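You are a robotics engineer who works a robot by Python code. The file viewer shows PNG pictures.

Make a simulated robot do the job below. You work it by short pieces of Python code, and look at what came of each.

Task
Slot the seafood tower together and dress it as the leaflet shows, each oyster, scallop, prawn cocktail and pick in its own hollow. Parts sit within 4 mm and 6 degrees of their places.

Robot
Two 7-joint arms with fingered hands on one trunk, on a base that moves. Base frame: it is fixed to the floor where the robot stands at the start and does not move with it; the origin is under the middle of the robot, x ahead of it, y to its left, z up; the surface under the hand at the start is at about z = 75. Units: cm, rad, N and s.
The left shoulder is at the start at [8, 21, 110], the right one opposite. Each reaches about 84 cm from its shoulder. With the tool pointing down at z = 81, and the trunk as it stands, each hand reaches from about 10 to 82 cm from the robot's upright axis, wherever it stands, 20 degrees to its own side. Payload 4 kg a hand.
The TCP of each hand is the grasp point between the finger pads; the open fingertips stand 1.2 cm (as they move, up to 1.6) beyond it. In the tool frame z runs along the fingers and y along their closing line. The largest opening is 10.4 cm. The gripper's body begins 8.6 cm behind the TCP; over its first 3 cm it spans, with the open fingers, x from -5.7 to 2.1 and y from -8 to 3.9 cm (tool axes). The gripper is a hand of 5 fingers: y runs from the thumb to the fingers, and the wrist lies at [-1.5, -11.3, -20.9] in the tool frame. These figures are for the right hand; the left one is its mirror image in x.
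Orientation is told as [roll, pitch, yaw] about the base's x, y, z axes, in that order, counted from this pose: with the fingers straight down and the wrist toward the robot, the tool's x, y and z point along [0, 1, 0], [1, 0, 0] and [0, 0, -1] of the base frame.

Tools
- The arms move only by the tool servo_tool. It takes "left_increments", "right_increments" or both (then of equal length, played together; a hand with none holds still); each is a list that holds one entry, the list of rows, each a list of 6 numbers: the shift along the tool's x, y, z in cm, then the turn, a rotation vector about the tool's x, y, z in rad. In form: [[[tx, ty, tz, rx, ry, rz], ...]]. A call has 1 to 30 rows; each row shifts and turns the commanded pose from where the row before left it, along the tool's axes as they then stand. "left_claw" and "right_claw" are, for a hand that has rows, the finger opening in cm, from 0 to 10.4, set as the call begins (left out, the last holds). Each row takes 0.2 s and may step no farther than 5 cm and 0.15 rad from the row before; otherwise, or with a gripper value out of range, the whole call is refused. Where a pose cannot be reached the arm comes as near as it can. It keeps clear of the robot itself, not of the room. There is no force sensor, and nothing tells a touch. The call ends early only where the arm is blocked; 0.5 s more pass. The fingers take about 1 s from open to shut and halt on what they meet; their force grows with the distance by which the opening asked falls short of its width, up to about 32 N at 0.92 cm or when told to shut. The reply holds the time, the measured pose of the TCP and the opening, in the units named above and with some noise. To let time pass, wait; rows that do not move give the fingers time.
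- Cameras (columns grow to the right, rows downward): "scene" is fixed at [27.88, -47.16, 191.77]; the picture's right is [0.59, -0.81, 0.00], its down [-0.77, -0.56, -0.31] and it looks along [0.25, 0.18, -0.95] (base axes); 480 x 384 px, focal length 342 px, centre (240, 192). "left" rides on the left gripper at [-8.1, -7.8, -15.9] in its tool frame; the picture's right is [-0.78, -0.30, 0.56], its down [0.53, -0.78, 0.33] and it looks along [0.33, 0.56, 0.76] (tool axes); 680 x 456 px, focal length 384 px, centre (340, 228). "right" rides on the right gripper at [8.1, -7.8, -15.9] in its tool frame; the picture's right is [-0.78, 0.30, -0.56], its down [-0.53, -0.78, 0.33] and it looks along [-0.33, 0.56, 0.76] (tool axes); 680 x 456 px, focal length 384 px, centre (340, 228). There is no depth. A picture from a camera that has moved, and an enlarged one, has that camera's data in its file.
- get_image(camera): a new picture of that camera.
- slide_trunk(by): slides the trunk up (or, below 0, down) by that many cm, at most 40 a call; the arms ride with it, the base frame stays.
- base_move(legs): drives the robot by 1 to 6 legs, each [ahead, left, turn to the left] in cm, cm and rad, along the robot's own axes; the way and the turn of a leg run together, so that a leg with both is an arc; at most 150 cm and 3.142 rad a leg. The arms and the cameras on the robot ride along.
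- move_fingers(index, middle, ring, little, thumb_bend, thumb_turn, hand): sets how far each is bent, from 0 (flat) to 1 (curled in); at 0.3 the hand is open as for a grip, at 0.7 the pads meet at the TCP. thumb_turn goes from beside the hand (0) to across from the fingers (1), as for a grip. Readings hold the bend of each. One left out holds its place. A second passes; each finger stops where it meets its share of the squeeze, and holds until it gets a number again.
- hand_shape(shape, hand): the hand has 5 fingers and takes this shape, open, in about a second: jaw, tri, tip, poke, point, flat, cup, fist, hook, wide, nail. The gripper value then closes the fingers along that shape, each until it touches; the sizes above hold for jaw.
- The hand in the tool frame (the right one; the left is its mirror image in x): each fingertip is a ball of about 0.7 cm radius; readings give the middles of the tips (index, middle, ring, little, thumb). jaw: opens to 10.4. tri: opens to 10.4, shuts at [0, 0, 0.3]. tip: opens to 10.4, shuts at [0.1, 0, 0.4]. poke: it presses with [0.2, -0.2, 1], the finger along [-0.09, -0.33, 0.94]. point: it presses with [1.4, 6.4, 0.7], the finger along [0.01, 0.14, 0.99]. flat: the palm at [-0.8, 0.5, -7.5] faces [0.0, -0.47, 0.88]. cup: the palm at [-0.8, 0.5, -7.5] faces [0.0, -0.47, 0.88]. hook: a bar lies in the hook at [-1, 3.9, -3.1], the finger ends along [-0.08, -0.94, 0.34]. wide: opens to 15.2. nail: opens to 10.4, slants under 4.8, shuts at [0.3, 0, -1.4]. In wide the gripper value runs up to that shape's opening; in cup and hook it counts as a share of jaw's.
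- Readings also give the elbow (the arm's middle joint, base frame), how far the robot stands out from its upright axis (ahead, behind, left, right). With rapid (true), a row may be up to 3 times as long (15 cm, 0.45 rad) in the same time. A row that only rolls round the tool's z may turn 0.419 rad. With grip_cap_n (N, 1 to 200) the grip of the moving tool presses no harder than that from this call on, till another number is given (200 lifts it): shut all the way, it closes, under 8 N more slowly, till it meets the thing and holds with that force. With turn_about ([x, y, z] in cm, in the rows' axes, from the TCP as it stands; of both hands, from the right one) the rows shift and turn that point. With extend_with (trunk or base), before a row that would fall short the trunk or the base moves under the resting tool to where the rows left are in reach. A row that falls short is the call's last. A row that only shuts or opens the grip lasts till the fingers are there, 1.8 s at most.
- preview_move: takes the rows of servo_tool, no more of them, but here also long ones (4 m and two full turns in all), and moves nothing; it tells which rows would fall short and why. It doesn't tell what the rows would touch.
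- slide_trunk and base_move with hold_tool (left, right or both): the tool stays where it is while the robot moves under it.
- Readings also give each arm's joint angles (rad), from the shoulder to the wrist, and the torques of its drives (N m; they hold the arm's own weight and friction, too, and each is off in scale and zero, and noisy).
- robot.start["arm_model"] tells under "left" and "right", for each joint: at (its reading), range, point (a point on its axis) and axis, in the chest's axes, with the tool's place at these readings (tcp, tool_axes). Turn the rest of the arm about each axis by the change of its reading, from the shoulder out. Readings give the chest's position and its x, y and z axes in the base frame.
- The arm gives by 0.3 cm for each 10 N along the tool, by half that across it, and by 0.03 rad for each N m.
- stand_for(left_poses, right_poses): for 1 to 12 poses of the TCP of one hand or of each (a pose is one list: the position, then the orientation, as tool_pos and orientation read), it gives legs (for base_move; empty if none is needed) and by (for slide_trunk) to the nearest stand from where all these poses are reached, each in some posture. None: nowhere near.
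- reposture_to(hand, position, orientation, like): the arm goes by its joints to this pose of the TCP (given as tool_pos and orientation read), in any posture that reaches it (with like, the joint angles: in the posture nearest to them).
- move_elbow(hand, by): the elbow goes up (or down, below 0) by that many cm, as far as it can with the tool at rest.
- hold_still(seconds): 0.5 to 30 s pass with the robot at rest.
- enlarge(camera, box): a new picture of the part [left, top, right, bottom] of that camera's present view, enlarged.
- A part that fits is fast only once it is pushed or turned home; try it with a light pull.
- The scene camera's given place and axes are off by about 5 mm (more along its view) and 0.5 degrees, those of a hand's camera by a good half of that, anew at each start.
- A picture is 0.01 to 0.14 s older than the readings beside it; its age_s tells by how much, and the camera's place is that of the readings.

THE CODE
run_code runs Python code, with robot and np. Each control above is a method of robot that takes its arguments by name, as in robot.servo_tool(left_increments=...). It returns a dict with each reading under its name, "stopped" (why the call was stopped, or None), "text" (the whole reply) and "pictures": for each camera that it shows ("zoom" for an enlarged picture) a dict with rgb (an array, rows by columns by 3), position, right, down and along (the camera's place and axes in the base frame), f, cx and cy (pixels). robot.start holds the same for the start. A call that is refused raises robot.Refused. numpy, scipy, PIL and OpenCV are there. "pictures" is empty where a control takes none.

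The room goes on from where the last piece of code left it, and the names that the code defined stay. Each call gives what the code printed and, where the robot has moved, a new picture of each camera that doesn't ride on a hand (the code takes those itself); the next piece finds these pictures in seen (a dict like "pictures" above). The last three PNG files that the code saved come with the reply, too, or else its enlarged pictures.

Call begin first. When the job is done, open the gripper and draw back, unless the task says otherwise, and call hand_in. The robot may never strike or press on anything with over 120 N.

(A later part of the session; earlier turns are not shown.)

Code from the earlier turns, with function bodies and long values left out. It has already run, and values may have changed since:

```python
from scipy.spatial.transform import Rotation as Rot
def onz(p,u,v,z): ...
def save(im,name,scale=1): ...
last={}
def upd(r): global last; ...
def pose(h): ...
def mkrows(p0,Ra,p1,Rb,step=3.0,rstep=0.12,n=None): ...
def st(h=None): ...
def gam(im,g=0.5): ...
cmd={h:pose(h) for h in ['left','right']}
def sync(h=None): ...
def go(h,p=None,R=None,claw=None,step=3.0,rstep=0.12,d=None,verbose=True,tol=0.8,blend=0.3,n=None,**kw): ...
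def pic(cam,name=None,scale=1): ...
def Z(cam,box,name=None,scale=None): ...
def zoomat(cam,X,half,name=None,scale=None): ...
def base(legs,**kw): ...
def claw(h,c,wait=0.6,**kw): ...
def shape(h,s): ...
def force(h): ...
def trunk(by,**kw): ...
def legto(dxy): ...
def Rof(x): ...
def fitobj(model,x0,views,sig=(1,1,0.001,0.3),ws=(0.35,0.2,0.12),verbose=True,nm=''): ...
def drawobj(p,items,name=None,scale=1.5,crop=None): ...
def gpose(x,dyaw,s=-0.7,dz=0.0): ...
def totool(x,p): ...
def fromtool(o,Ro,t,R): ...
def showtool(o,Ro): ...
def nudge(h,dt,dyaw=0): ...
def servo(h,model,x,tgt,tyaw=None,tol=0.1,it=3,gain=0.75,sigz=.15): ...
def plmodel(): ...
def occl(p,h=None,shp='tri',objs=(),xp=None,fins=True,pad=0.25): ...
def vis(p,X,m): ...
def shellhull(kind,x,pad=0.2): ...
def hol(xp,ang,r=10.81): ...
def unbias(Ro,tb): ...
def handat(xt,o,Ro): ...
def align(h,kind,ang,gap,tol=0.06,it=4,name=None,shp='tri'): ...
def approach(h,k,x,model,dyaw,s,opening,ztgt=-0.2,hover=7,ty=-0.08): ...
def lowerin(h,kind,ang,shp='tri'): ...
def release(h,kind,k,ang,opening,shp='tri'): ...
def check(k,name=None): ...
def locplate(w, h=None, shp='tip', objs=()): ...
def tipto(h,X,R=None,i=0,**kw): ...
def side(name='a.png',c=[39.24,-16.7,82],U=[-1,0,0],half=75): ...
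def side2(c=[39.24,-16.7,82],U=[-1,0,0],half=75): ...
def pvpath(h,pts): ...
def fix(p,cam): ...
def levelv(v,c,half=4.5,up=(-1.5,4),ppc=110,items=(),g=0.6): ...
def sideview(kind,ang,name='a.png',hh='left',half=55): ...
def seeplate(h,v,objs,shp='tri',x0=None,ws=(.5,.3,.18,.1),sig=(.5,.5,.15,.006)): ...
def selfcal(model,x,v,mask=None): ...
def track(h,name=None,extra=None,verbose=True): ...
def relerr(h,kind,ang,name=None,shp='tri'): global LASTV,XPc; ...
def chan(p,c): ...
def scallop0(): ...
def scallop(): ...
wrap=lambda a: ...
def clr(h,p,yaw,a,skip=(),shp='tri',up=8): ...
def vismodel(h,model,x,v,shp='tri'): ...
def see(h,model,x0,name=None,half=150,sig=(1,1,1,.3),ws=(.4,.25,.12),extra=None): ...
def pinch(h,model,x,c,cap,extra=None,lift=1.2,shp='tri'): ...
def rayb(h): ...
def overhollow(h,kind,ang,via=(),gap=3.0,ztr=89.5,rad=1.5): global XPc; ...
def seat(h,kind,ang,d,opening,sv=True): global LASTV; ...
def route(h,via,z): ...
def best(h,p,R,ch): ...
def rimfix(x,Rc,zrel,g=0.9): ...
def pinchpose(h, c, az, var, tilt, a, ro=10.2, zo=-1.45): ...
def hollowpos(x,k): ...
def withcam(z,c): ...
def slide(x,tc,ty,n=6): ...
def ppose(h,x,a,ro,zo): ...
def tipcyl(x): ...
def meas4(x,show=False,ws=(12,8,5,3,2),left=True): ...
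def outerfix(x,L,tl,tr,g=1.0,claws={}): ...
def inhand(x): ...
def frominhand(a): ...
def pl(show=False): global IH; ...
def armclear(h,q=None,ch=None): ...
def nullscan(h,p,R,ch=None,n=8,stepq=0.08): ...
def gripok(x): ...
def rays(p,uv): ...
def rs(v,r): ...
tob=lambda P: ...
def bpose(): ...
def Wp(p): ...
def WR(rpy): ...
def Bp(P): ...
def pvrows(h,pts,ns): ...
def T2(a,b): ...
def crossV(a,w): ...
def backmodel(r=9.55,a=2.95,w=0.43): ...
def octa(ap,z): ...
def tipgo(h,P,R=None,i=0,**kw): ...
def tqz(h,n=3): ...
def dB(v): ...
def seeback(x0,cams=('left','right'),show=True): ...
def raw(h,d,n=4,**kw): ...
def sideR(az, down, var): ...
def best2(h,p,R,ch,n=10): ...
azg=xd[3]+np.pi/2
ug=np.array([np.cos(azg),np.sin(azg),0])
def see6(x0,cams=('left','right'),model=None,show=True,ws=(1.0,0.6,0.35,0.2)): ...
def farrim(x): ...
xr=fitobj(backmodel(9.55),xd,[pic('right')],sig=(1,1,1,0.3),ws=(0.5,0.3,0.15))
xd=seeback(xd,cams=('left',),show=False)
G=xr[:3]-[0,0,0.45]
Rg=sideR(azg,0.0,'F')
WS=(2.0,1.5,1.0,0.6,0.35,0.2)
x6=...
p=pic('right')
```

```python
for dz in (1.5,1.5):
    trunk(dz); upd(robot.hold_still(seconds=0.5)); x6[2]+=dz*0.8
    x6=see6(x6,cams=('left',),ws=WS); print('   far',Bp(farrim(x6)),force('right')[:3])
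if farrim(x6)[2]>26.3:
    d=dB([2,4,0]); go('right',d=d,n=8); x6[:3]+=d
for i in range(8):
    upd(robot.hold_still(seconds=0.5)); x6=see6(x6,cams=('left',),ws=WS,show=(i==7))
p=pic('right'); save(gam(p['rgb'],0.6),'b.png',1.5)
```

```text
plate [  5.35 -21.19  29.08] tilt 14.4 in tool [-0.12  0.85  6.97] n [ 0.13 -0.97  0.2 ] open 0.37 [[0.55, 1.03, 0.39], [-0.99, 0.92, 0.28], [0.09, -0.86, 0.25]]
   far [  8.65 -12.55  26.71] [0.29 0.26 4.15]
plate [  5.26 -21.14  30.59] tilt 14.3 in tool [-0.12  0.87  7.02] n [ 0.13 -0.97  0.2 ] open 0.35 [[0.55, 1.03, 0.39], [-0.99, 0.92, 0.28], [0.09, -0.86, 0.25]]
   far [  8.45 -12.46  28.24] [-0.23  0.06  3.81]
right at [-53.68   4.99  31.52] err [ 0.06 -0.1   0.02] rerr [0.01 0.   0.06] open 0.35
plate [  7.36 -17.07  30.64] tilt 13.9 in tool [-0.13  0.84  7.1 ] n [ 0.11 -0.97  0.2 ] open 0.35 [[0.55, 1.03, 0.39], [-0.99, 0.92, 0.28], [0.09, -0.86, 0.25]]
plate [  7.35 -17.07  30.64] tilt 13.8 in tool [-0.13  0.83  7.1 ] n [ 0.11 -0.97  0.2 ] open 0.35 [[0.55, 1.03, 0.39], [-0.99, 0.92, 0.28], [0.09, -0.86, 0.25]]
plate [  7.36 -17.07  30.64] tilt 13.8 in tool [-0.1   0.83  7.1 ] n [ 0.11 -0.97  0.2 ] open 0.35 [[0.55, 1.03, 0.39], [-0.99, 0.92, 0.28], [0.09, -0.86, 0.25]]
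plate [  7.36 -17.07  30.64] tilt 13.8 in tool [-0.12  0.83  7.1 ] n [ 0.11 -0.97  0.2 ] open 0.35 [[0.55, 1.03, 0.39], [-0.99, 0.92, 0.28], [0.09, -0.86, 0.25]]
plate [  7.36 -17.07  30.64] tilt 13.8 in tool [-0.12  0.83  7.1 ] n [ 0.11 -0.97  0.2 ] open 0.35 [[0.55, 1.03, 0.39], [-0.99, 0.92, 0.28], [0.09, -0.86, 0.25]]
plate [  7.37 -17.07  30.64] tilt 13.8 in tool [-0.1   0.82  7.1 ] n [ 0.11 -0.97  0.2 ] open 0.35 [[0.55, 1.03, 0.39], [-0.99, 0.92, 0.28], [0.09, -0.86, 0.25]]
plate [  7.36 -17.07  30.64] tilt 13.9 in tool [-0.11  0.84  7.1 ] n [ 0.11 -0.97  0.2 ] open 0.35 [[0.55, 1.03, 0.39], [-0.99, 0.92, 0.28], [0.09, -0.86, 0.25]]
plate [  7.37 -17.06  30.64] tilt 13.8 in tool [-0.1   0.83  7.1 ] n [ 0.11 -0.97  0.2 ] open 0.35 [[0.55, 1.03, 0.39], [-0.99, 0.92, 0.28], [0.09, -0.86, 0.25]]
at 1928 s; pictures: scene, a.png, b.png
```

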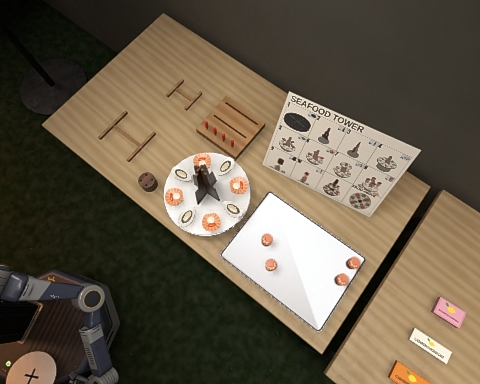

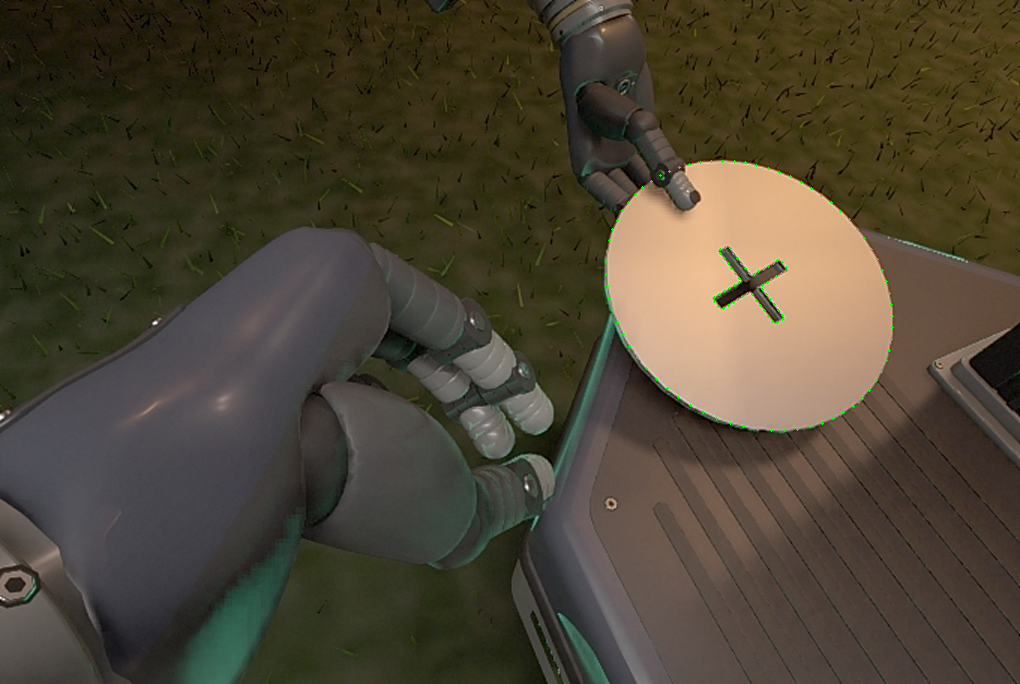

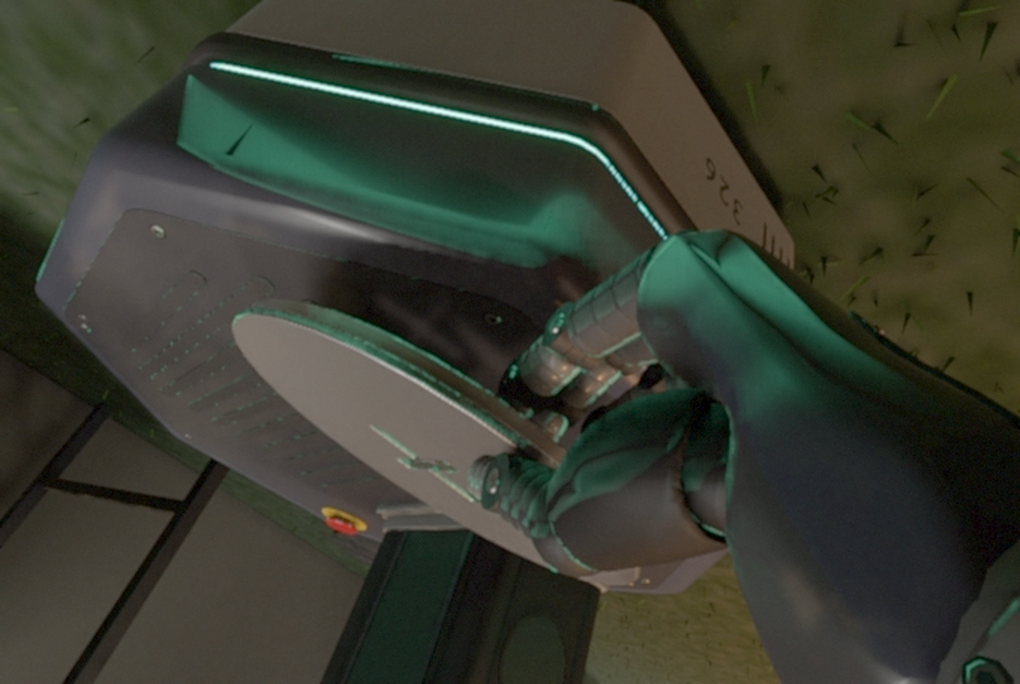

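```python
def inh(x): p,R=pose('right'); return R.T@(x[:3]-p),R.T@Rof(x)
def x6of(t,Q):
    e=Rot.from_matrix(Q).as_euler('XYZ'); return np.r_[t,e[2],e[0],e[1]]
def frominh(a): p,R=pose('right'); return x6of(p+R@a[0],R@a[1])
print(np.abs(Rof(x6of(x6[:3],Rof(x6)))-Rof(x6)).max())
d=dB([1,5,0]); go('right',d=d,n=8); x6[:3]+=d; x6=see6(x6,cams=('left',),ws=WS,show=False)
IH6=inh(x6)
for i in range(2):
    trunk(6); trunk(-6); x6=see6(frominh(IH6),cams=('left',),ws=WS,show=False)
base([[2.6,-5.5,0.1]]); x6=see6(frominh(IH6),cams=('left',),ws=WS,show=False)
base([[-2.6,5.5,-0.1]]); x6=see6(frominh(IH6),cams=('left',),ws=WS,show=False)
base([[0,0,0.2],[0,0,-0.2]]); x6=see6(frominh(IH6),cams=('left',),ws=WS); st()
```

```text
2.220446049250313e-16
right at [-48.67   5.41  31.84] err [-0.03 -0.02  0.33] rerr [-0.01  0.12  0.04] open 0.35
plate [  8.33 -12.06  30.9 ] tilt 13.8 in tool [-0.06  0.83  7.14] n [ 0.11 -0.97  0.2 ] open 0.35 [[0.55, 1.03, 0.39], [-0.99, 0.92, 0.28], [-0.02, -0.9, 0.37]]
plate [  8.36 -12.19  30.91] tilt 13.4 in tool [0.01 0.7  6.9 ] n [ 0.1  -0.97  0.2 ] open 0.35 [[0.55, 1.03, 0.39], [-0.99, 0.92, 0.28], [-0.02, -0.9, 0.37]]
plate [  8.19 -12.16  30.76] tilt 13.8 in tool [-0.3   1.09  7.01] n [ 0.11 -0.97  0.21] open 0.35 [[0.38, 1.02, 0.35], [-1.3, 0.94, 0.32], [-0.14, -0.91, 0.16]]
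base [-37.46, 15.48, -1.202] [-37.25, 15.49, 88.19]
plate [  8.11 -11.89  30.72] tilt 13.3 in tool [-0.14  1.04  6.92] n [ 0.09 -0.97  0.21] open 0.33 [[0.49, 1.07, 0.39], [-1.22, 0.84, 0.29], [-0.14, -0.91, 0.16]]
base [-32.72, 19.93, -1.298] [-32.85, 19.55, 88.26]
plate [  8.12 -12.35  30.82] tilt 13.4 in tool [-0.25  0.86  6.91] n [ 0.09 -0.97  0.21] open 0.33 [[0.49, 1.07, 0.39], [-1.22, 0.84, 0.29], [0.01, -0.92, 0.2]]
base [-32.71, 19.95, -1.303] [-32.82, 19.57, 88.26]
plate [  8.18 -12.39  30.71] tilt 13.5 in tool [-0.17  1.01  6.88] n [ 0.09 -0.97  0.21] open 0.37 [[0.49, 1.07, 0.39], [-1.22, 0.84, 0.29], [0.01, -0.92, 0.2]]
left pos [-33.7, -9.97, 40.37] rpy [-0.684, 0.055, -2.99] open 0.47 q [0.051, 0.792, -1.497, 0.897, 1.817, -1.22, -0.838] elb [-1.92, -2.04, 67.11]
right pos [-48.61, 5.62, 31.75] rpy [0.096, 1.566, -2.594] open 0.37 q [0.176, -0.265, 0.761, 1.112, 0.494, -1.813, 0.265] elb [-50.38, 15.94, 59.7]
at 1940 s; pictures: scene, a.png
```

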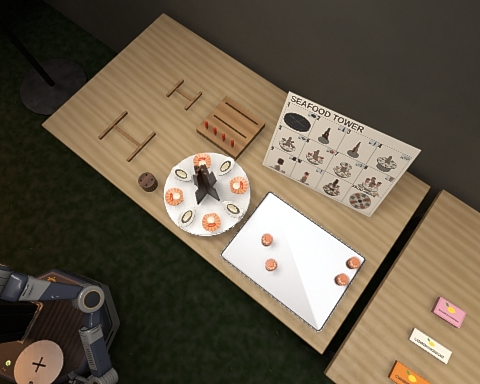

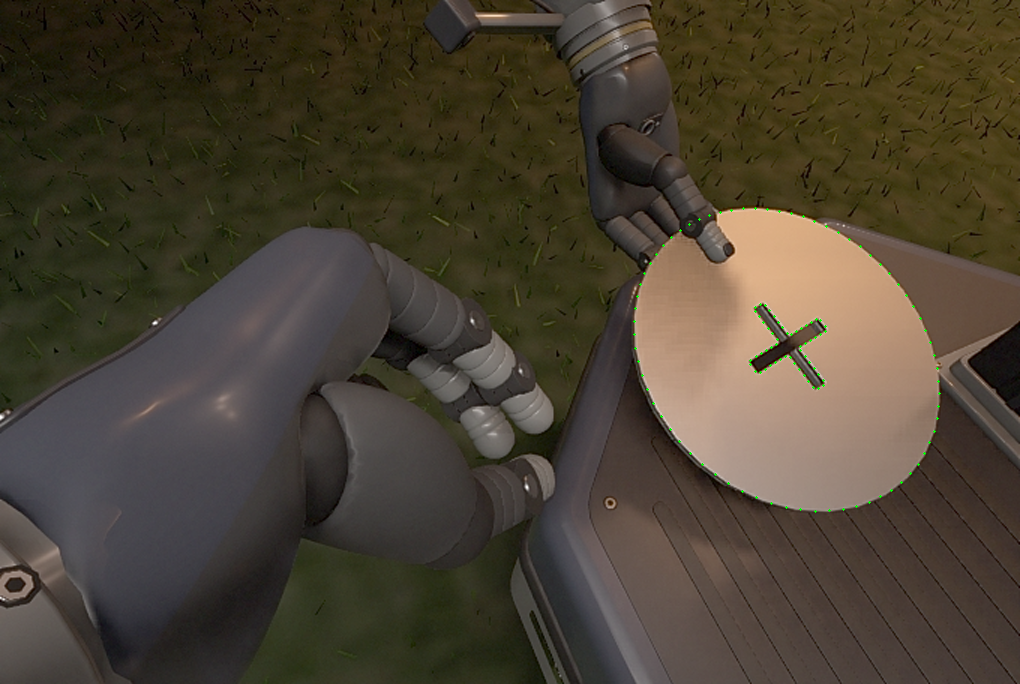

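```python
pl0=Wp([42,22,62]); Rl0=WR([0,0,-0.5])
if pvpath('left',[(Wp([38,8,50]),WR([-0.2,0,-1.2])),(pl0,Rl0)]):
    go('left',Wp([38,8,50]),WR([-0.2,0,-1.2])); go('left',pl0,Rl0)
z=Z('scene',[35,85,175,197],'a.png',2)
st(); print(last['chest position'])
R_=pose('right')[1]; a0=azg
path=[(Wp([24,-26,40]),R_),(Wp([40,-22,52]),R_),(Wp([42,-22,52]),sideR(a0,0.8,'F')),(Wp([45,-22,52]),sideR(a0,1.57,'F')),(Wp([45,-22,52]),WR([0,0,0])),(Wp([48,-22,56]),WR([0,-0.8,0])),(Wp([50,-22,64]),WR([0,-1.5,0]))]
pvpath('right',path)
```

```text
every row is in reach
left fingertips at the last pose, as now bent (base frame): [[-1.5, -15.4, 61.6], [0.3, -15.8, 61.6], [2.3, -14.5, 67.6], [3.3, -14.7, 68.2], [-0.1, -13.5, 61.7]]
left at [-14.77 -14.13  50.11] err [0.17 0.45 0.11] rerr [ 0.13  0.02 -0.11] open 0.47
left at [ -0.12 -14.73  61.96] err [ 0.26  0.   -0.04] rerr [ 0.22 -0.05 -0.23] open 0.47
left pos [-0.12, -14.73, 61.96] rpy [0.0, 0.004, -1.807] open 0.47 q [1.401, 1.136, -1.559, 2.094, 1.098, -1.155, 0.157] elb [16.49, 22.22, 75.73]
right pos [-48.57, 5.61, 31.77] rpy [0.047, 1.561, -2.64] open 0.37 q [0.176, -0.265, 0.761, 1.11, 0.492, -1.813, 0.265] elb [-50.38, 15.94, 59.7]
[-32.59, 19.65, 88.25]
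right hand would fall short: row 11, 12, 13, 14, 15, 16, 17, 18, 19, 20, 21, 22 (row 11: joint 1 at its end (1 is at the shoulder); short by 0.6 cm and 0.192 rad; another posture of the arm reaches the last pose; with extend_with the robot looks for a place from which the rows are in reach)
right fingertips at the last pose, as now bent (base frame): [[-40.1, -34.4, 65.0], [-41.7, -34.8, 64.9], [-43.2, -34.9, 64.8], [-44.9, -34.0, 64.7], [-40.6, -34.2, 63.1]]
at 1944 s; pictures: scene, a.png
```

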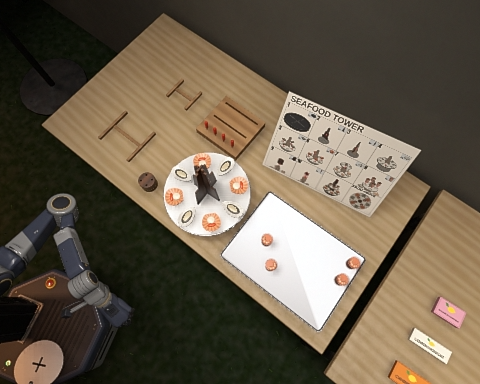

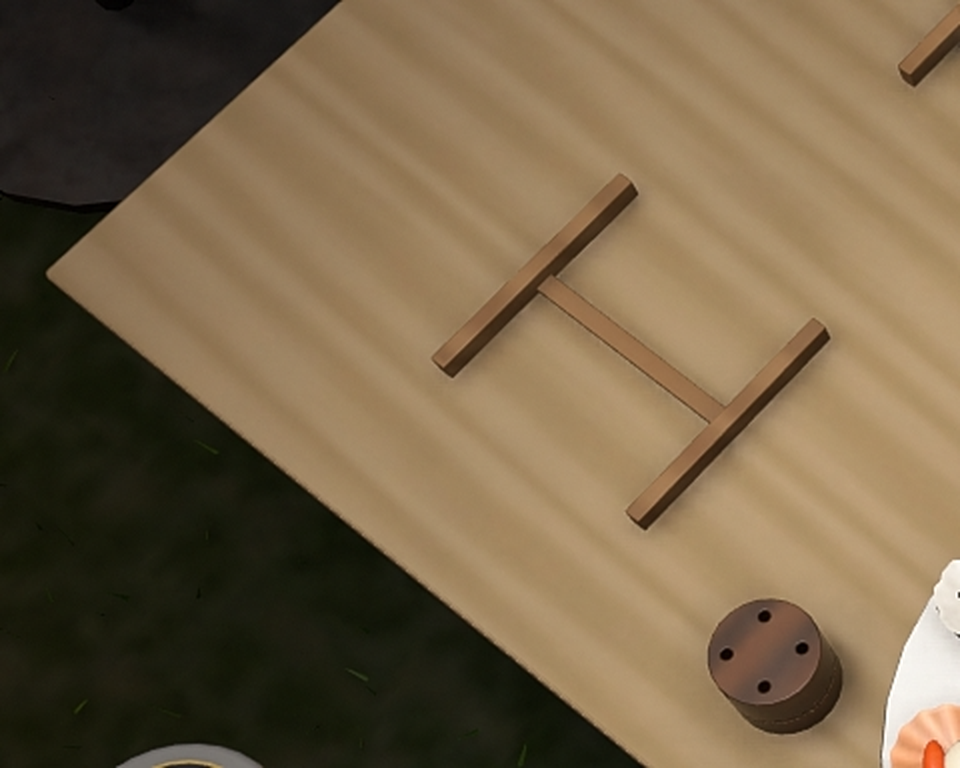

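```python
for nm,uv,zz in (('corner',(46,273),75),('edge',(643,768),75),('left',(343,0),75),('b1',(443,358),76.5),('b2',(637,511),76.5),('b3',(625,180),76.5),('b4',(820,324),76.5)): print(nm,onz(z,uv[0]/2,uv[1]/2,zz))
hd=bpose()[2]
def FR(az,dn): return sideR(hd+np.radians(az),np.radians(dn),'F')
def pvq(h,pts):
    p0,Ra=cmd[h]; rows=[]; n=max(2,30//len(pts))
    for p,R in pts: rows+=mkrows(p0,Ra,p,R,n=n); p0,Ra=np.array(p,float),R
    t=robot.preview_move(**{h+'_increments':[rows]})['text']; return 'ok' if t.startswith('every') else 'n=%d '%n+t[27:150].split('\n')[0]
for A,B,C_ in (([40,-15,50],[45,-15,52],[50,-20,62]),([42,-5,50],[48,-5,52],[52,-15,62]),([35,-30,45],[42,-35,48],[52,-25,62]),([45,-10,60],[50,-10,60],[52,-15,66])):
    path=[(Wp([24,-22,40]),FR(90,0)),(Wp(A),FR(90,10)),(Wp(A),FR(130,50)),(Wp(B),FR(180,90)),(Wp(C_),FR(180,135)),(Wp(C_),FR(180,175))]
    print(A,B,pvq('right',path))
```

```text
corner [36.02 53.84 75.  ]
edge [33.69  7.07 75.  ]
left [58.88 52.86 75.  ]
b1 [44.9  30.98 76.5 ]
b2 [44.25 16.25 76.5 ]
b3 [59.06 30.32 76.5 ]
b4 [58.52 15.54 76.5 ]
[40, -15, 50] [45, -15, 52] ok
[42, -5, 50] [48, -5, 52] ok
[35, -30, 45] [42, -35, 48] ok
[45, -10, 60] [50, -10, 60] n=5 : row 10, 11, 12, 13, 14, 15, 16, 17, 18, 19, 20, 21, 22, 23, 24, 25, 26, 27, 28, 29, 30 (row 10: joint 1 at its end (1 is
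at 1944 s; pictures: scene
```

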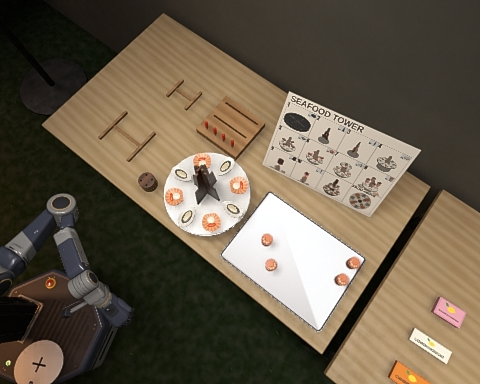

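```python
def gripcheck(cams=('right',),show=False,model=None):
    global IH6
    x=see6(frominh(IH6),cams=cams,ws=(1.0,0.6,0.35,0.2),show=show,model=model); return x
go('right',Wp([16,-20,36]),FR(97,0),step=1.2); x6=gripcheck(('right',))
go('right',Wp([26,-20,41]),FR(92,0),step=1.5); x6=gripcheck(('right',))
go('right',Wp([40,-15,50]),FR(90,0),step=1.5); x6=gripcheck(('right','left'),True); st()
```

```text
right at [-47.76  -0.9   36.07] err [-0.02 -0.11  0.07] rerr [-0.13  0.17  0.15] open 0.37
plate [ 15.2  -13.32  34.96] tilt 13.3 in tool [-0.06  1.09  6.79] n [ 0.1  -0.97  0.2 ] open 0.37 [[0.66, 1.01, 0.41], [-0.99, 0.88, 0.42], [0.07, -0.86, 0.27]]
right at [-45.06 -10.64  40.92] err [ 0.03 -0.21 -0.08] rerr [-0.01  0.    0.27] open 0.37
plate [ 25.89 -13.18  39.81] tilt 13.2 in tool [-0.05  1.11  6.86] n [ 0.1  -0.97  0.21] open 0.37 [[0.66, 1.01, 0.41], [-0.99, 0.88, 0.42], [0.07, -0.86, 0.27]]
right at [-36.42 -22.53  50.06] err [0.13 0.07 0.06] rerr [-0.05 -0.09  0.1 ] open 0.36
plate [39.74 -7.94 48.89] tilt 13.5 in tool [-0.22  1.18  6.92] n [ 0.1  -0.97  0.21] open 0.36 [[0.56, 1.0, 0.39], [-1.16, 0.89, 0.34], [-0.01, -0.87, 0.4]]
left pos [-0.32, -14.75, 61.96] rpy [-0.002, 0.004, -1.807] open 0.47 q [1.4, 1.136, -1.557, 2.098, 1.096, -1.157, 0.161] elb [16.46, 22.4, 75.55]
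right pos [-36.42, -22.53, 50.06] rpy [2.348, 1.569, -0.523] open 0.36 q [0.169, 0.201, 0.339, 1.412, 0.805, -1.99, 1.271] elb [-50.08, 2.54, 58.63]
at 1952 s; pictures: scene, a.png, b.png
```

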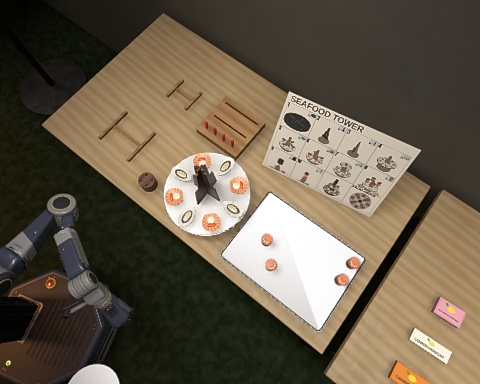

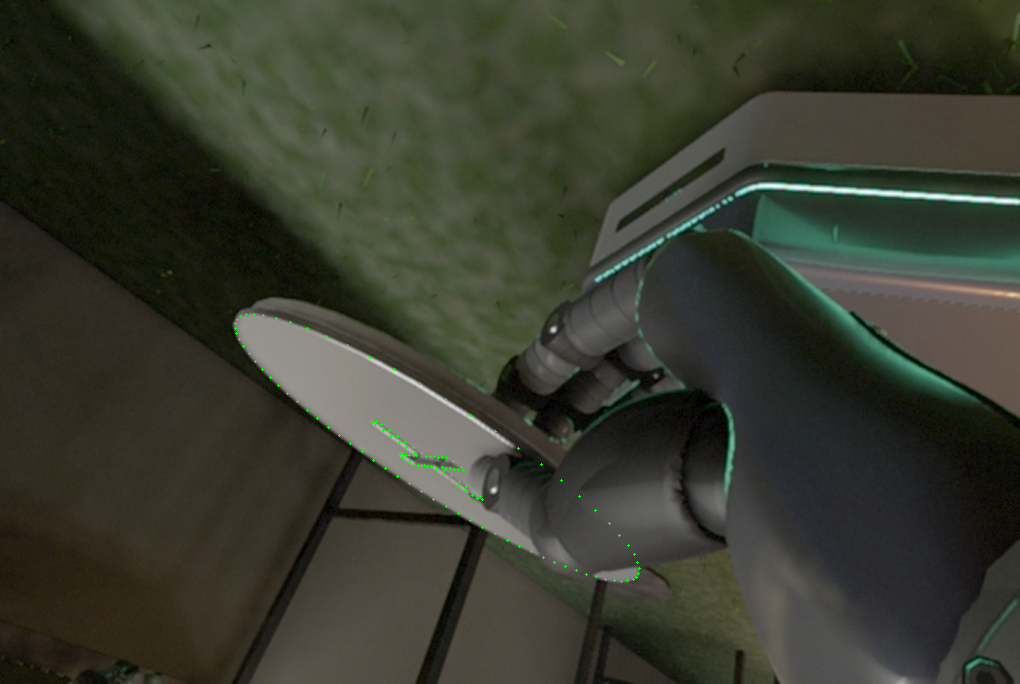

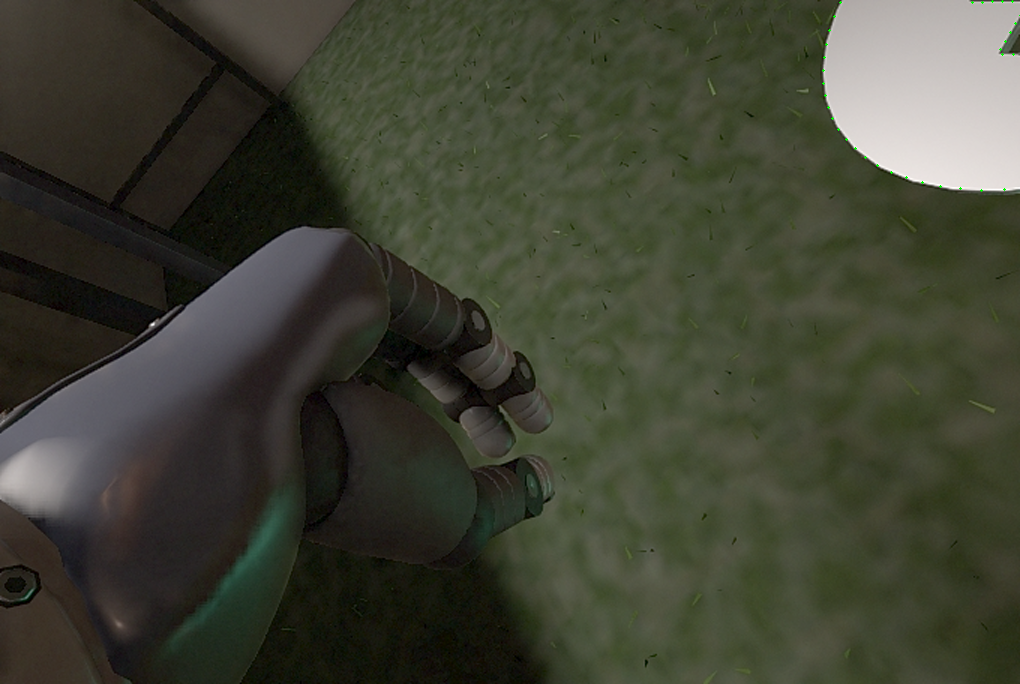

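```python
print(pvq('right',[(Wp([40,-15,50]),FR(130,50)),(Wp([45,-15,52]),FR(175,90)),(Wp([50,-20,62]),FR(165,135)),(Wp([50,-20,62]),FR(160,175))]))
for dz in (8,9,9,9): trunk(dz)
x6=gripcheck(); print(last['chest position'])
for i in range(5): base([[0,0,0.33]])
x6=gripcheck(('right','scene'))
p=pic('left'); save(gam(p['rgb'],0.55),'a.png',1.3)
for uv in ((10,10),(340,10),(670,10),(670,440),(340,228)): print(uv,onz(p,*uv,0))
```

```text
ok
plate [39.99 -8.02 83.65] tilt 13.1 in tool [-0.02  1.15  6.84] n [ 0.08 -0.97  0.21] open 0.38 [[0.63, 0.99, 0.38], [-1.12, 1.0, 0.46], [0.02, -0.86, 0.19]]
[-32.66, 19.66, 123.26]
base [-33.1, 19.77, -0.982] [-32.62, 19.66, 123.26]
base [-33.17, 19.68, -0.654] [-32.58, 19.6, 123.19]
base [-32.79, 19.74, -0.325] [-32.51, 19.9, 123.23]
base [-33.0, 19.71, 0.005] [-32.54, 19.71, 123.16]
base [-32.71, 19.71, 0.323] [-32.64, 19.86, 123.14]
plate [39.72 -8.32 84.  ] tilt 13.6 in tool [-0.22  0.98  6.25] n [ 0.08 -0.97  0.22] open 0.43 [[0.63, 0.99, 0.38], [-1.19, 0.84, 0.27], [0.0, -0.91, 0.32]]
(10, 10) [1649.42  606.52    0.  ]
(340, 10) [186.88  17.03   0.  ]
(670, 10) [ 57.53 -35.11   0.  ]
(670, 440) [-19.29  46.07   0.  ]
(340, 228) [81.17 80.84 -0.  ]
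at 1966 s; pictures: scene, a.png
```

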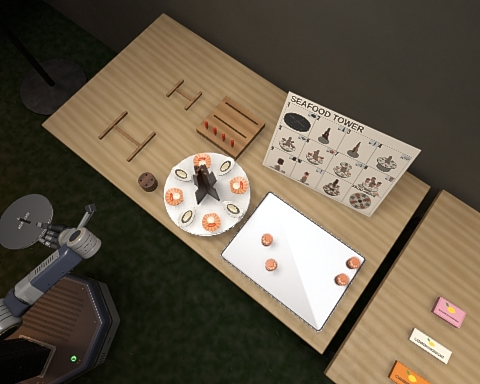

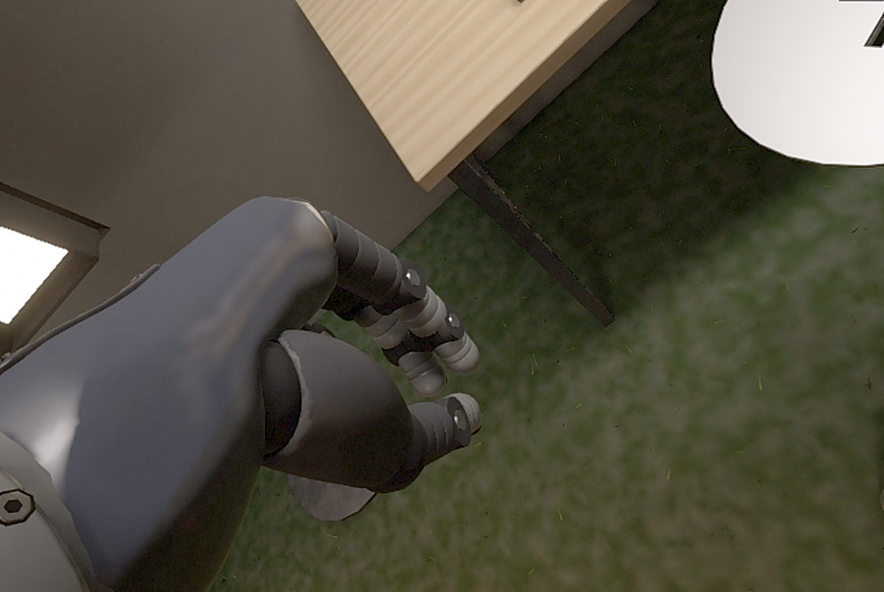

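```python
trunk(3)
base(legto([19,9])); x6=gripcheck()
base(legto([18,8])); x6=gripcheck()
trunk(5); x6=gripcheck(('right',),True); print(x6,pose('right')[0],last['left_elbow'],pose('left')[0],last['chest position'])
hd=bpose()[2]; p_=Bp(pose('right')[0]); print(p_)
print(pvq('right',[(Wp(p_+[2,0,1]),FR(110,25)),(Wp(p_+[3,0,2]),FR(130,50)),(Wp(p_+[5,0,2]),FR(160,90)),(Wp(p_+[8,-3,6]),FR(160,135)),(Wp(p_+[10,-3,12]),FR(160,175))]))
```

```text
base [-13.47, 28.89, 0.326] [-13.09, 29.11, 126.13]
plate [40.04 -7.92 86.72] tilt 13.8 in tool [-0.04  1.18  6.76] n [ 0.1  -0.97  0.22] open 0.43 [[0.63, 0.99, 0.38], [-1.19, 0.84, 0.27], [0.01, -0.92, 0.22]]
base [5.5, 36.94, 0.321] [6.15, 37.64, 125.95]
plate [39.91 -7.57 86.73] tilt 13.8 in tool [-0.08  1.18  6.8 ] n [ 0.09 -0.97  0.22] open 0.43 [[0.63, 0.99, 0.38], [-1.19, 0.84, 0.27], [0.01, -0.92, 0.22]]
plate [39.69 -7.53 91.71] tilt 13.7 in tool [-0.06  1.19  6.82] n [ 0.1  -0.97  0.22] open 0.42 [[0.51, 0.99, 0.43], [-1.15, 1.01, 0.38], [0.0, -0.81, 0.29]]
[45.5  42.31 91.71  0.   -0.24  0.02] [47.76 35.87 92.89] [-0.12, 86.26, 119.11] [ 38.1   71.59 104.82] [5.67, 37.18, 131.1]
[ 39.8  -14.35  92.89]
ok
at 1972 s; pictures: scene, a.png
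```

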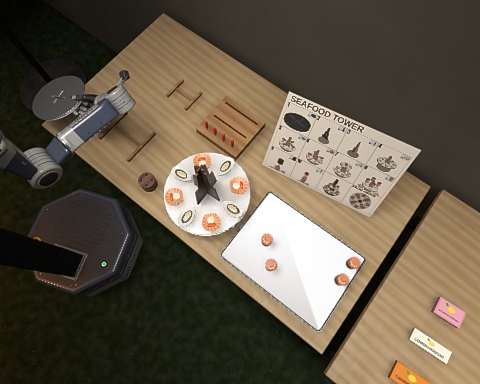

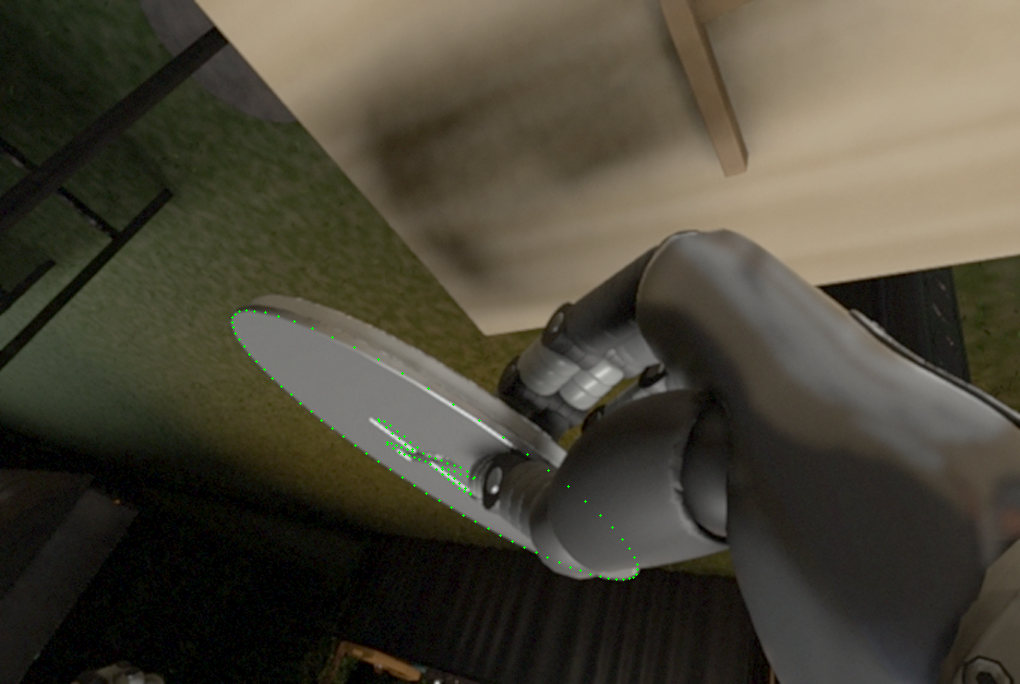

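```python
P0=pose('right')[0].copy()
for P,az,dn in (([49,36.5,93],105,20),([51,38,93.2],120,42),([52,39,93.2],140,66),([52,40,93.2],158,90)):
    go('right',P,FR(az,dn),step=1.0,rstep=0.05); upd(robot.hold_still(seconds=0.5))
    a=IH6
    x6=gripcheck(('right',),True); IH6=inh(x6)
    if np.linalg.norm(IH6[0])>7.6: print('creep'); break
print(x6); st('right'); zoomat('scene',x6[:3],60,'b.png')
```

```text
right at [48.89 36.41 92.97] err [-0.11 -0.09 -0.03] rerr [-0.   -0.07 -0.05] open 0.42
plate [39.74 -8.57 89.78] tilt 33.1 in tool [0.17 1.   6.49] n [ 0.14 -0.97  0.21] open 0.42 [[0.51, 0.99, 0.43], [-1.15, 1.01, 0.38], [0.0, -0.81, 0.29]]
right at [50.94 37.88 93.29] err [-0.06 -0.12  0.09] rerr [-0.   -0.06  0.03] open 0.38
plate [41.11 -9.72 87.72] tilt 53.8 in tool [-0.16  1.21  6.97] n [ 0.1  -0.98  0.2 ] open 0.38 [[0.51, 0.99, 0.43], [-1.15, 0.99, 0.32], [0.0, -0.81, 0.29]]
right at [51.85 38.94 93.42] err [-0.15 -0.06  0.22] rerr [-0.04 -0.1   0.35] open 0.34
plate [ 42.48 -11.77  86.44] tilt 90.0 in tool [-0.66  0.74  7.31] n [ 0.11 -0.91  0.4 ] open 0.34 [[0.59, 1.02, 0.36], [-1.16, 0.95, 0.42], [0.04, -0.91, 0.23]]
right at [51.72 39.98 93.35] err [-0.28 -0.02  0.15] rerr [0.07 0.23 0.23] open 0.3
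plate [ 44.38 -11.56  87.28] tilt 110.6 in tool [-0.06 -0.48  6.07] n [ 0.14 -0.92  0.36] open 0.3 [[0.45, 1.0, 0.42], [-1.3, 0.89, 0.44], [0.04, -0.91, 0.23]]
[51.23 39.96 87.28 -1.04 -2.63 -1.15]
right pos [51.73, 39.97, 93.34] rpy [0.003, 0.003, -0.061] open 0.3 q [0.337, 0.155, -0.84, 1.857, -0.375, -1.538, 0.838] elb [22.79, 18.49, 101.33]
at 1985 s; pictures: scene, a.png, b.png
```

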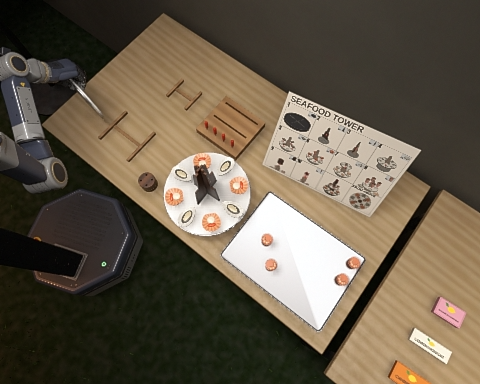

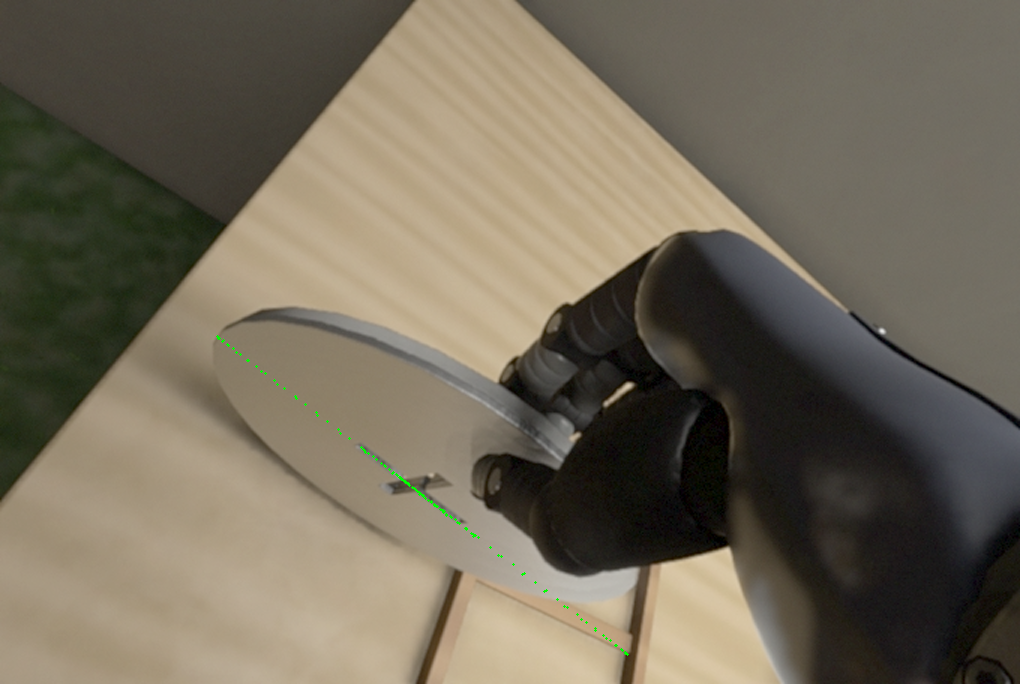

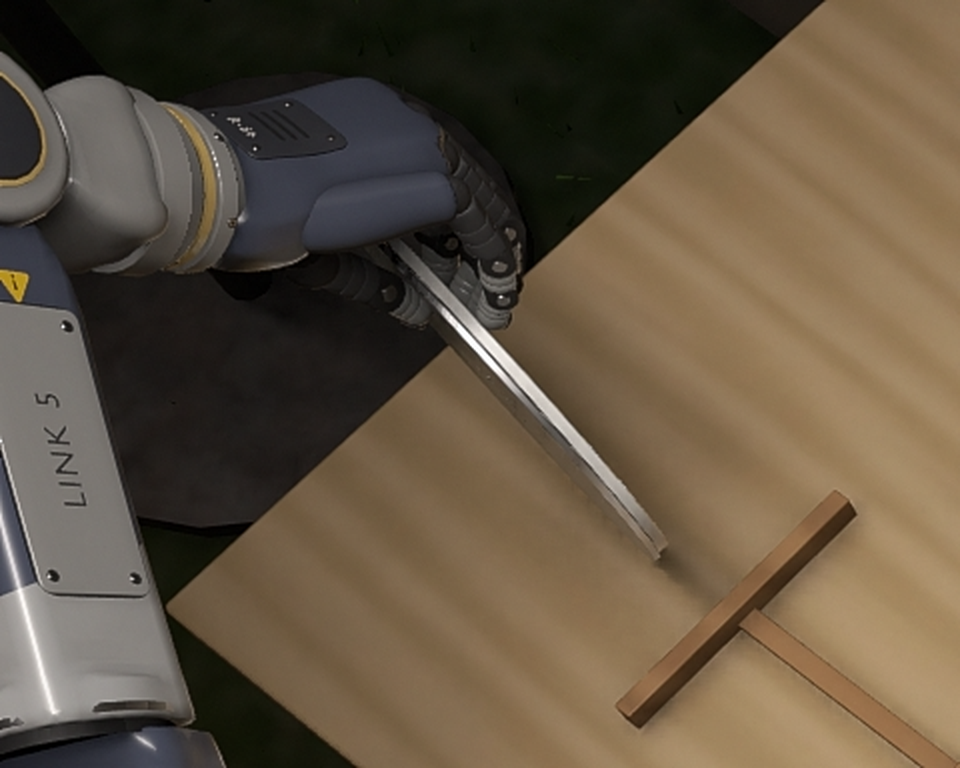

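```python
def fit6(model,t,Q,views,ws=(1.0,0.6,0.35,0.2),sig=(2,2,2,0.3,0.3,0.3)):
    V=[]
    for p in views:
        q=dict(p); q['position']=Q.T@(p['position']-t)
        for k in ('right','down','along'): q[k]=Q.T@p[k]
        V.append(q)
    x=fitobj(model,np.zeros(6),V,sig=sig,ws=ws,verbose=False)
    return t+Q@x[:3],Q@Rof(x)
def draw6(p,model,t,Q,name,g=0.7,scale=1.5):
    q=dict(p); q['rgb']=gam(p['rgb'],g); return drawobj(q,[(model,x6of(t,Q))],name,scale)
def track6(h='right',cams=('right',),model=None,ws=(1.5,1.0,0.6,0.35,0.2),show=False):
    global IH6
    model=model or backmodel(9.55); p,R=pose(h); V=[pic(c) if c!='scene' else zoomat('scene',p+R@IH6[0],60) for c in cams]
    t,Q=fit6(model,p+R@IH6[0],R@IH6[1],V,ws); IH6=(R.T@(t-p),R.T@Q)
    print('plate',t,'tilt',round(np.degrees(np.arccos(Q[2,2])),1),'in tool',IH6[0],'n',IH6[1][:,2],'open',last[h+'_opening'])
    if show:
        for v,nn in zip(V,('a.png','b.png','c.png')): draw6(v,model,t,Q,nn)
    return t,Q
n_=np.array([0.1,-0.99,0.1]); n_/=np.linalg.norm(n_); ez_=np.array([0,0,1.]); ez_-=n_*(n_@ez_); ez_/=np.linalg.norm(ez_)
IH6=(np.array([0,0.3,6.9]),np.c_[ez_,np.cross(n_,ez_),n_])
t,Q=track6(show=True); t,Q=track6(show=True)
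print(pvq('right',[(np.array([50,41,93.]),FR(158,115)),(np.array([47,42,90.]),FR(158,140)),(np.array([44,42,86.]),FR(158,155))]))
```

```text
plate [51.69 39.95 86.33] tilt 91.7 in tool [-0.04 -0.01  7.01] n [ 0.12 -0.99  0.03] open 0.3
plate [51.69 39.96 86.34] tilt 91.7 in tool [-0.04 -0.01  7.  ] n [ 0.12 -0.99  0.03] open 0.3
ok
at 1985 s; pictures: scene, a.png
```

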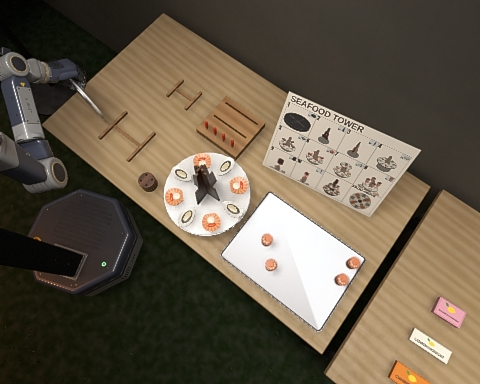

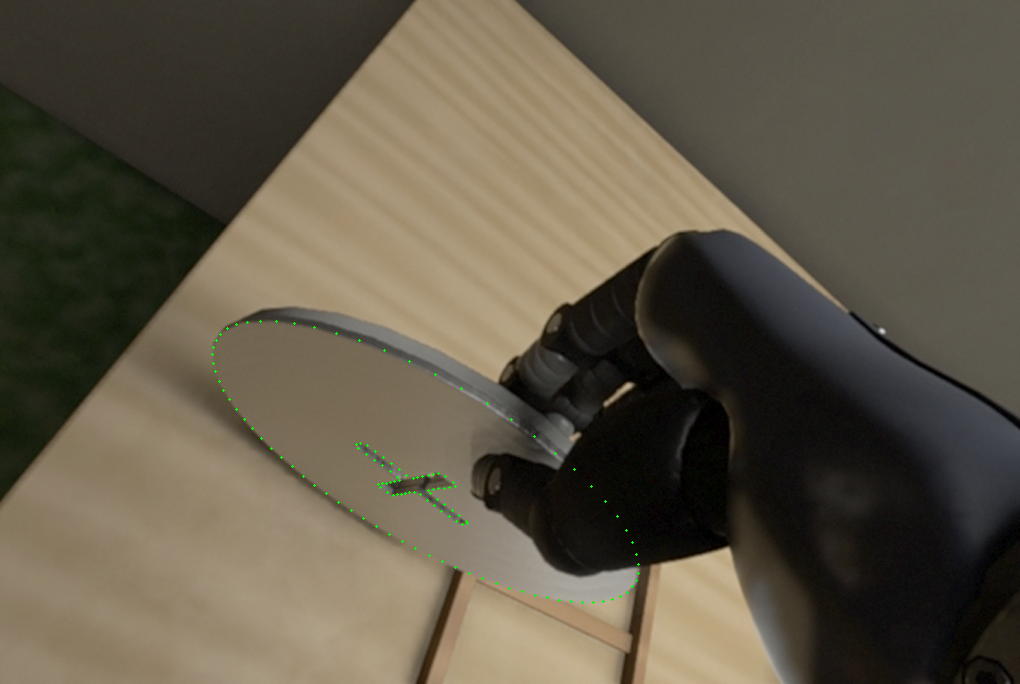

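```python
azT=np.radians(180-2.85)
def TR(phi): return sideR(azT,np.radians(180-phi),'F')
go('right',[51,41,93],TR(72),step=1,rstep=0.05); t,Q=track6()
go('right',[50,42,91.5],TR(54),step=1,rstep=0.05); t,Q=track6()
base(legto([-11,0])); t,Q=track6()
base(legto([-13,0]),hold_tool='right'); t,Q=track6(show=True); st(); print(last['chest position'])
zoomat('scene',t,60,'b.png')
```

```text
right at [50.88 40.94 93.16] err [-0.12 -0.06  0.16] rerr [-0.16  0.02  0.16] open 0.3
plate [52.59 40.82 86.26] tilt 104.8 in tool [-0.02 -0.5   7.09] n [ 0.13 -0.99 -0.05] open 0.3
right at [49.95 41.93 91.56] err [-0.05 -0.07  0.06] rerr [-0.08  0.25  0.15] open 0.34
plate [51.8  42.17 86.35] tilt 115.7 in tool [ 0.34 -1.55  5.3 ] n [ 0.11 -0.98 -0.17] open 0.34
base [-5.98, 36.98, 0.323] [-5.58, 37.44, 131.1]
plate [40.46 42.5  86.41] tilt 115.5 in tool [ 0.54 -1.64  5.19] n [ 0.09 -0.98 -0.17] open 0.36
base [-18.83, 37.29, 0.326] [-18.29, 37.43, 131.06]
plate [41.28 42.59 85.7 ] tilt 115.3 in tool [ 0.49 -1.43  5.96] n [ 0.13 -0.98 -0.17] open 0.36
left pos [14.2, 71.85, 104.9] rpy [-0.002, 0.006, -0.178] open 0.47 q [1.401, 1.148, -1.555, 2.103, 1.107, -1.155, 0.164] elb [-23.61, 86.24, 118.74]
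right pos [38.95, 42.22, 91.38] rpy [-0.002, -0.621, -0.045] open 0.36 q [0.276, 0.115, -0.82, 1.456, -1.136, -0.93, 1.386] elb [-2.05, 18.53, 101.13]
[-18.29, 37.43, 131.06]
at 1993 s; pictures: scene, a.png, b.png
```

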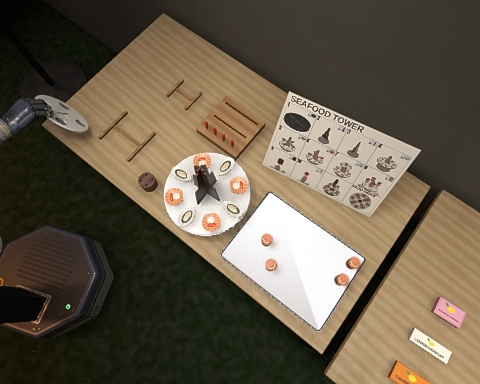

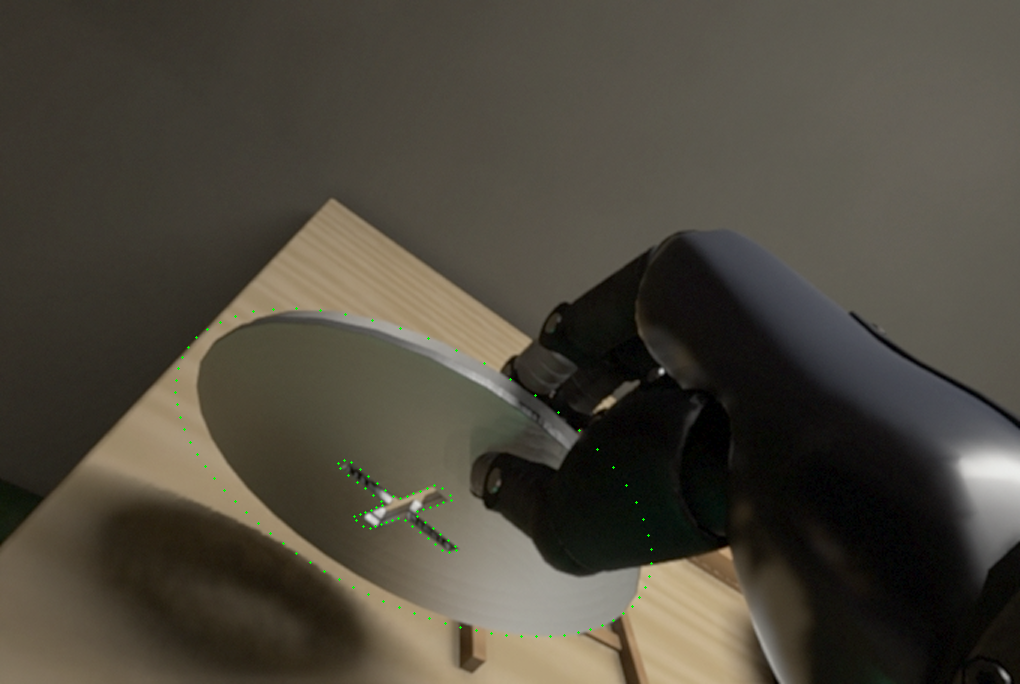

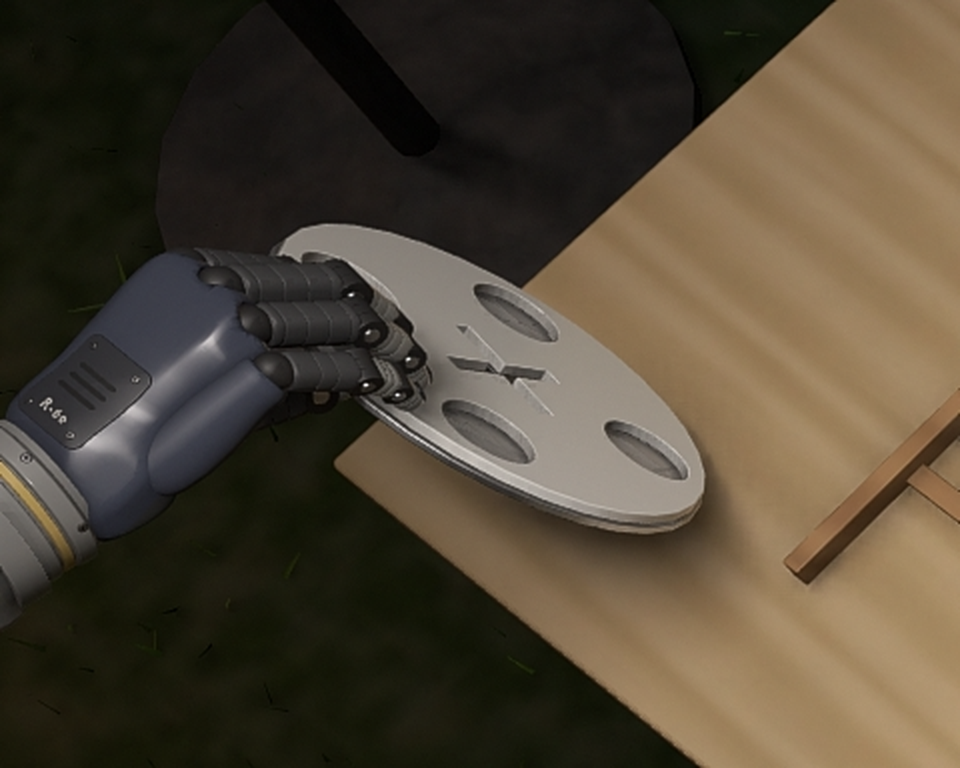

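```python
IH6=(np.array([0,-1.3,6.95]),IH6[1])
t,Q=track6(ws=(0.6,0.35,0.2))
trunk(-12,hold_tool='right'); trunk(-12,hold_tool='right'); sync('right'); st('right')
t,Q=track6(ws=(0.6,0.35,0.2))
path=[(np.array([37,42.3,88.5]),TR(36)),(np.array([34.5,42.3,84.5]),TR(20)),(np.array([33,42.3,81.5]),TR(8)),(np.array([32,42.3,75.5]),TR(5))]
print(pvq('right',path))
```

```text
plate [41.53 42.12 85.45] tilt 114.8 in tool [ 0.03 -1.35  6.33] n [ 0.12 -0.98 -0.18] open 0.36
right pos [38.91, 42.25, 91.43] rpy [-0.001, -0.624, -0.041] open 0.38 q [0.127, 0.546, -0.731, 1.929, -0.641, -1.525, 0.785] elb [9.97, 21.37, 80.71]
plate [41.1  42.59 85.78] tilt 115.5 in tool [ 0.43 -1.53  5.85] n [ 0.09 -0.98 -0.18] open 0.38
ok
at 1998 s; pictures: scene
```

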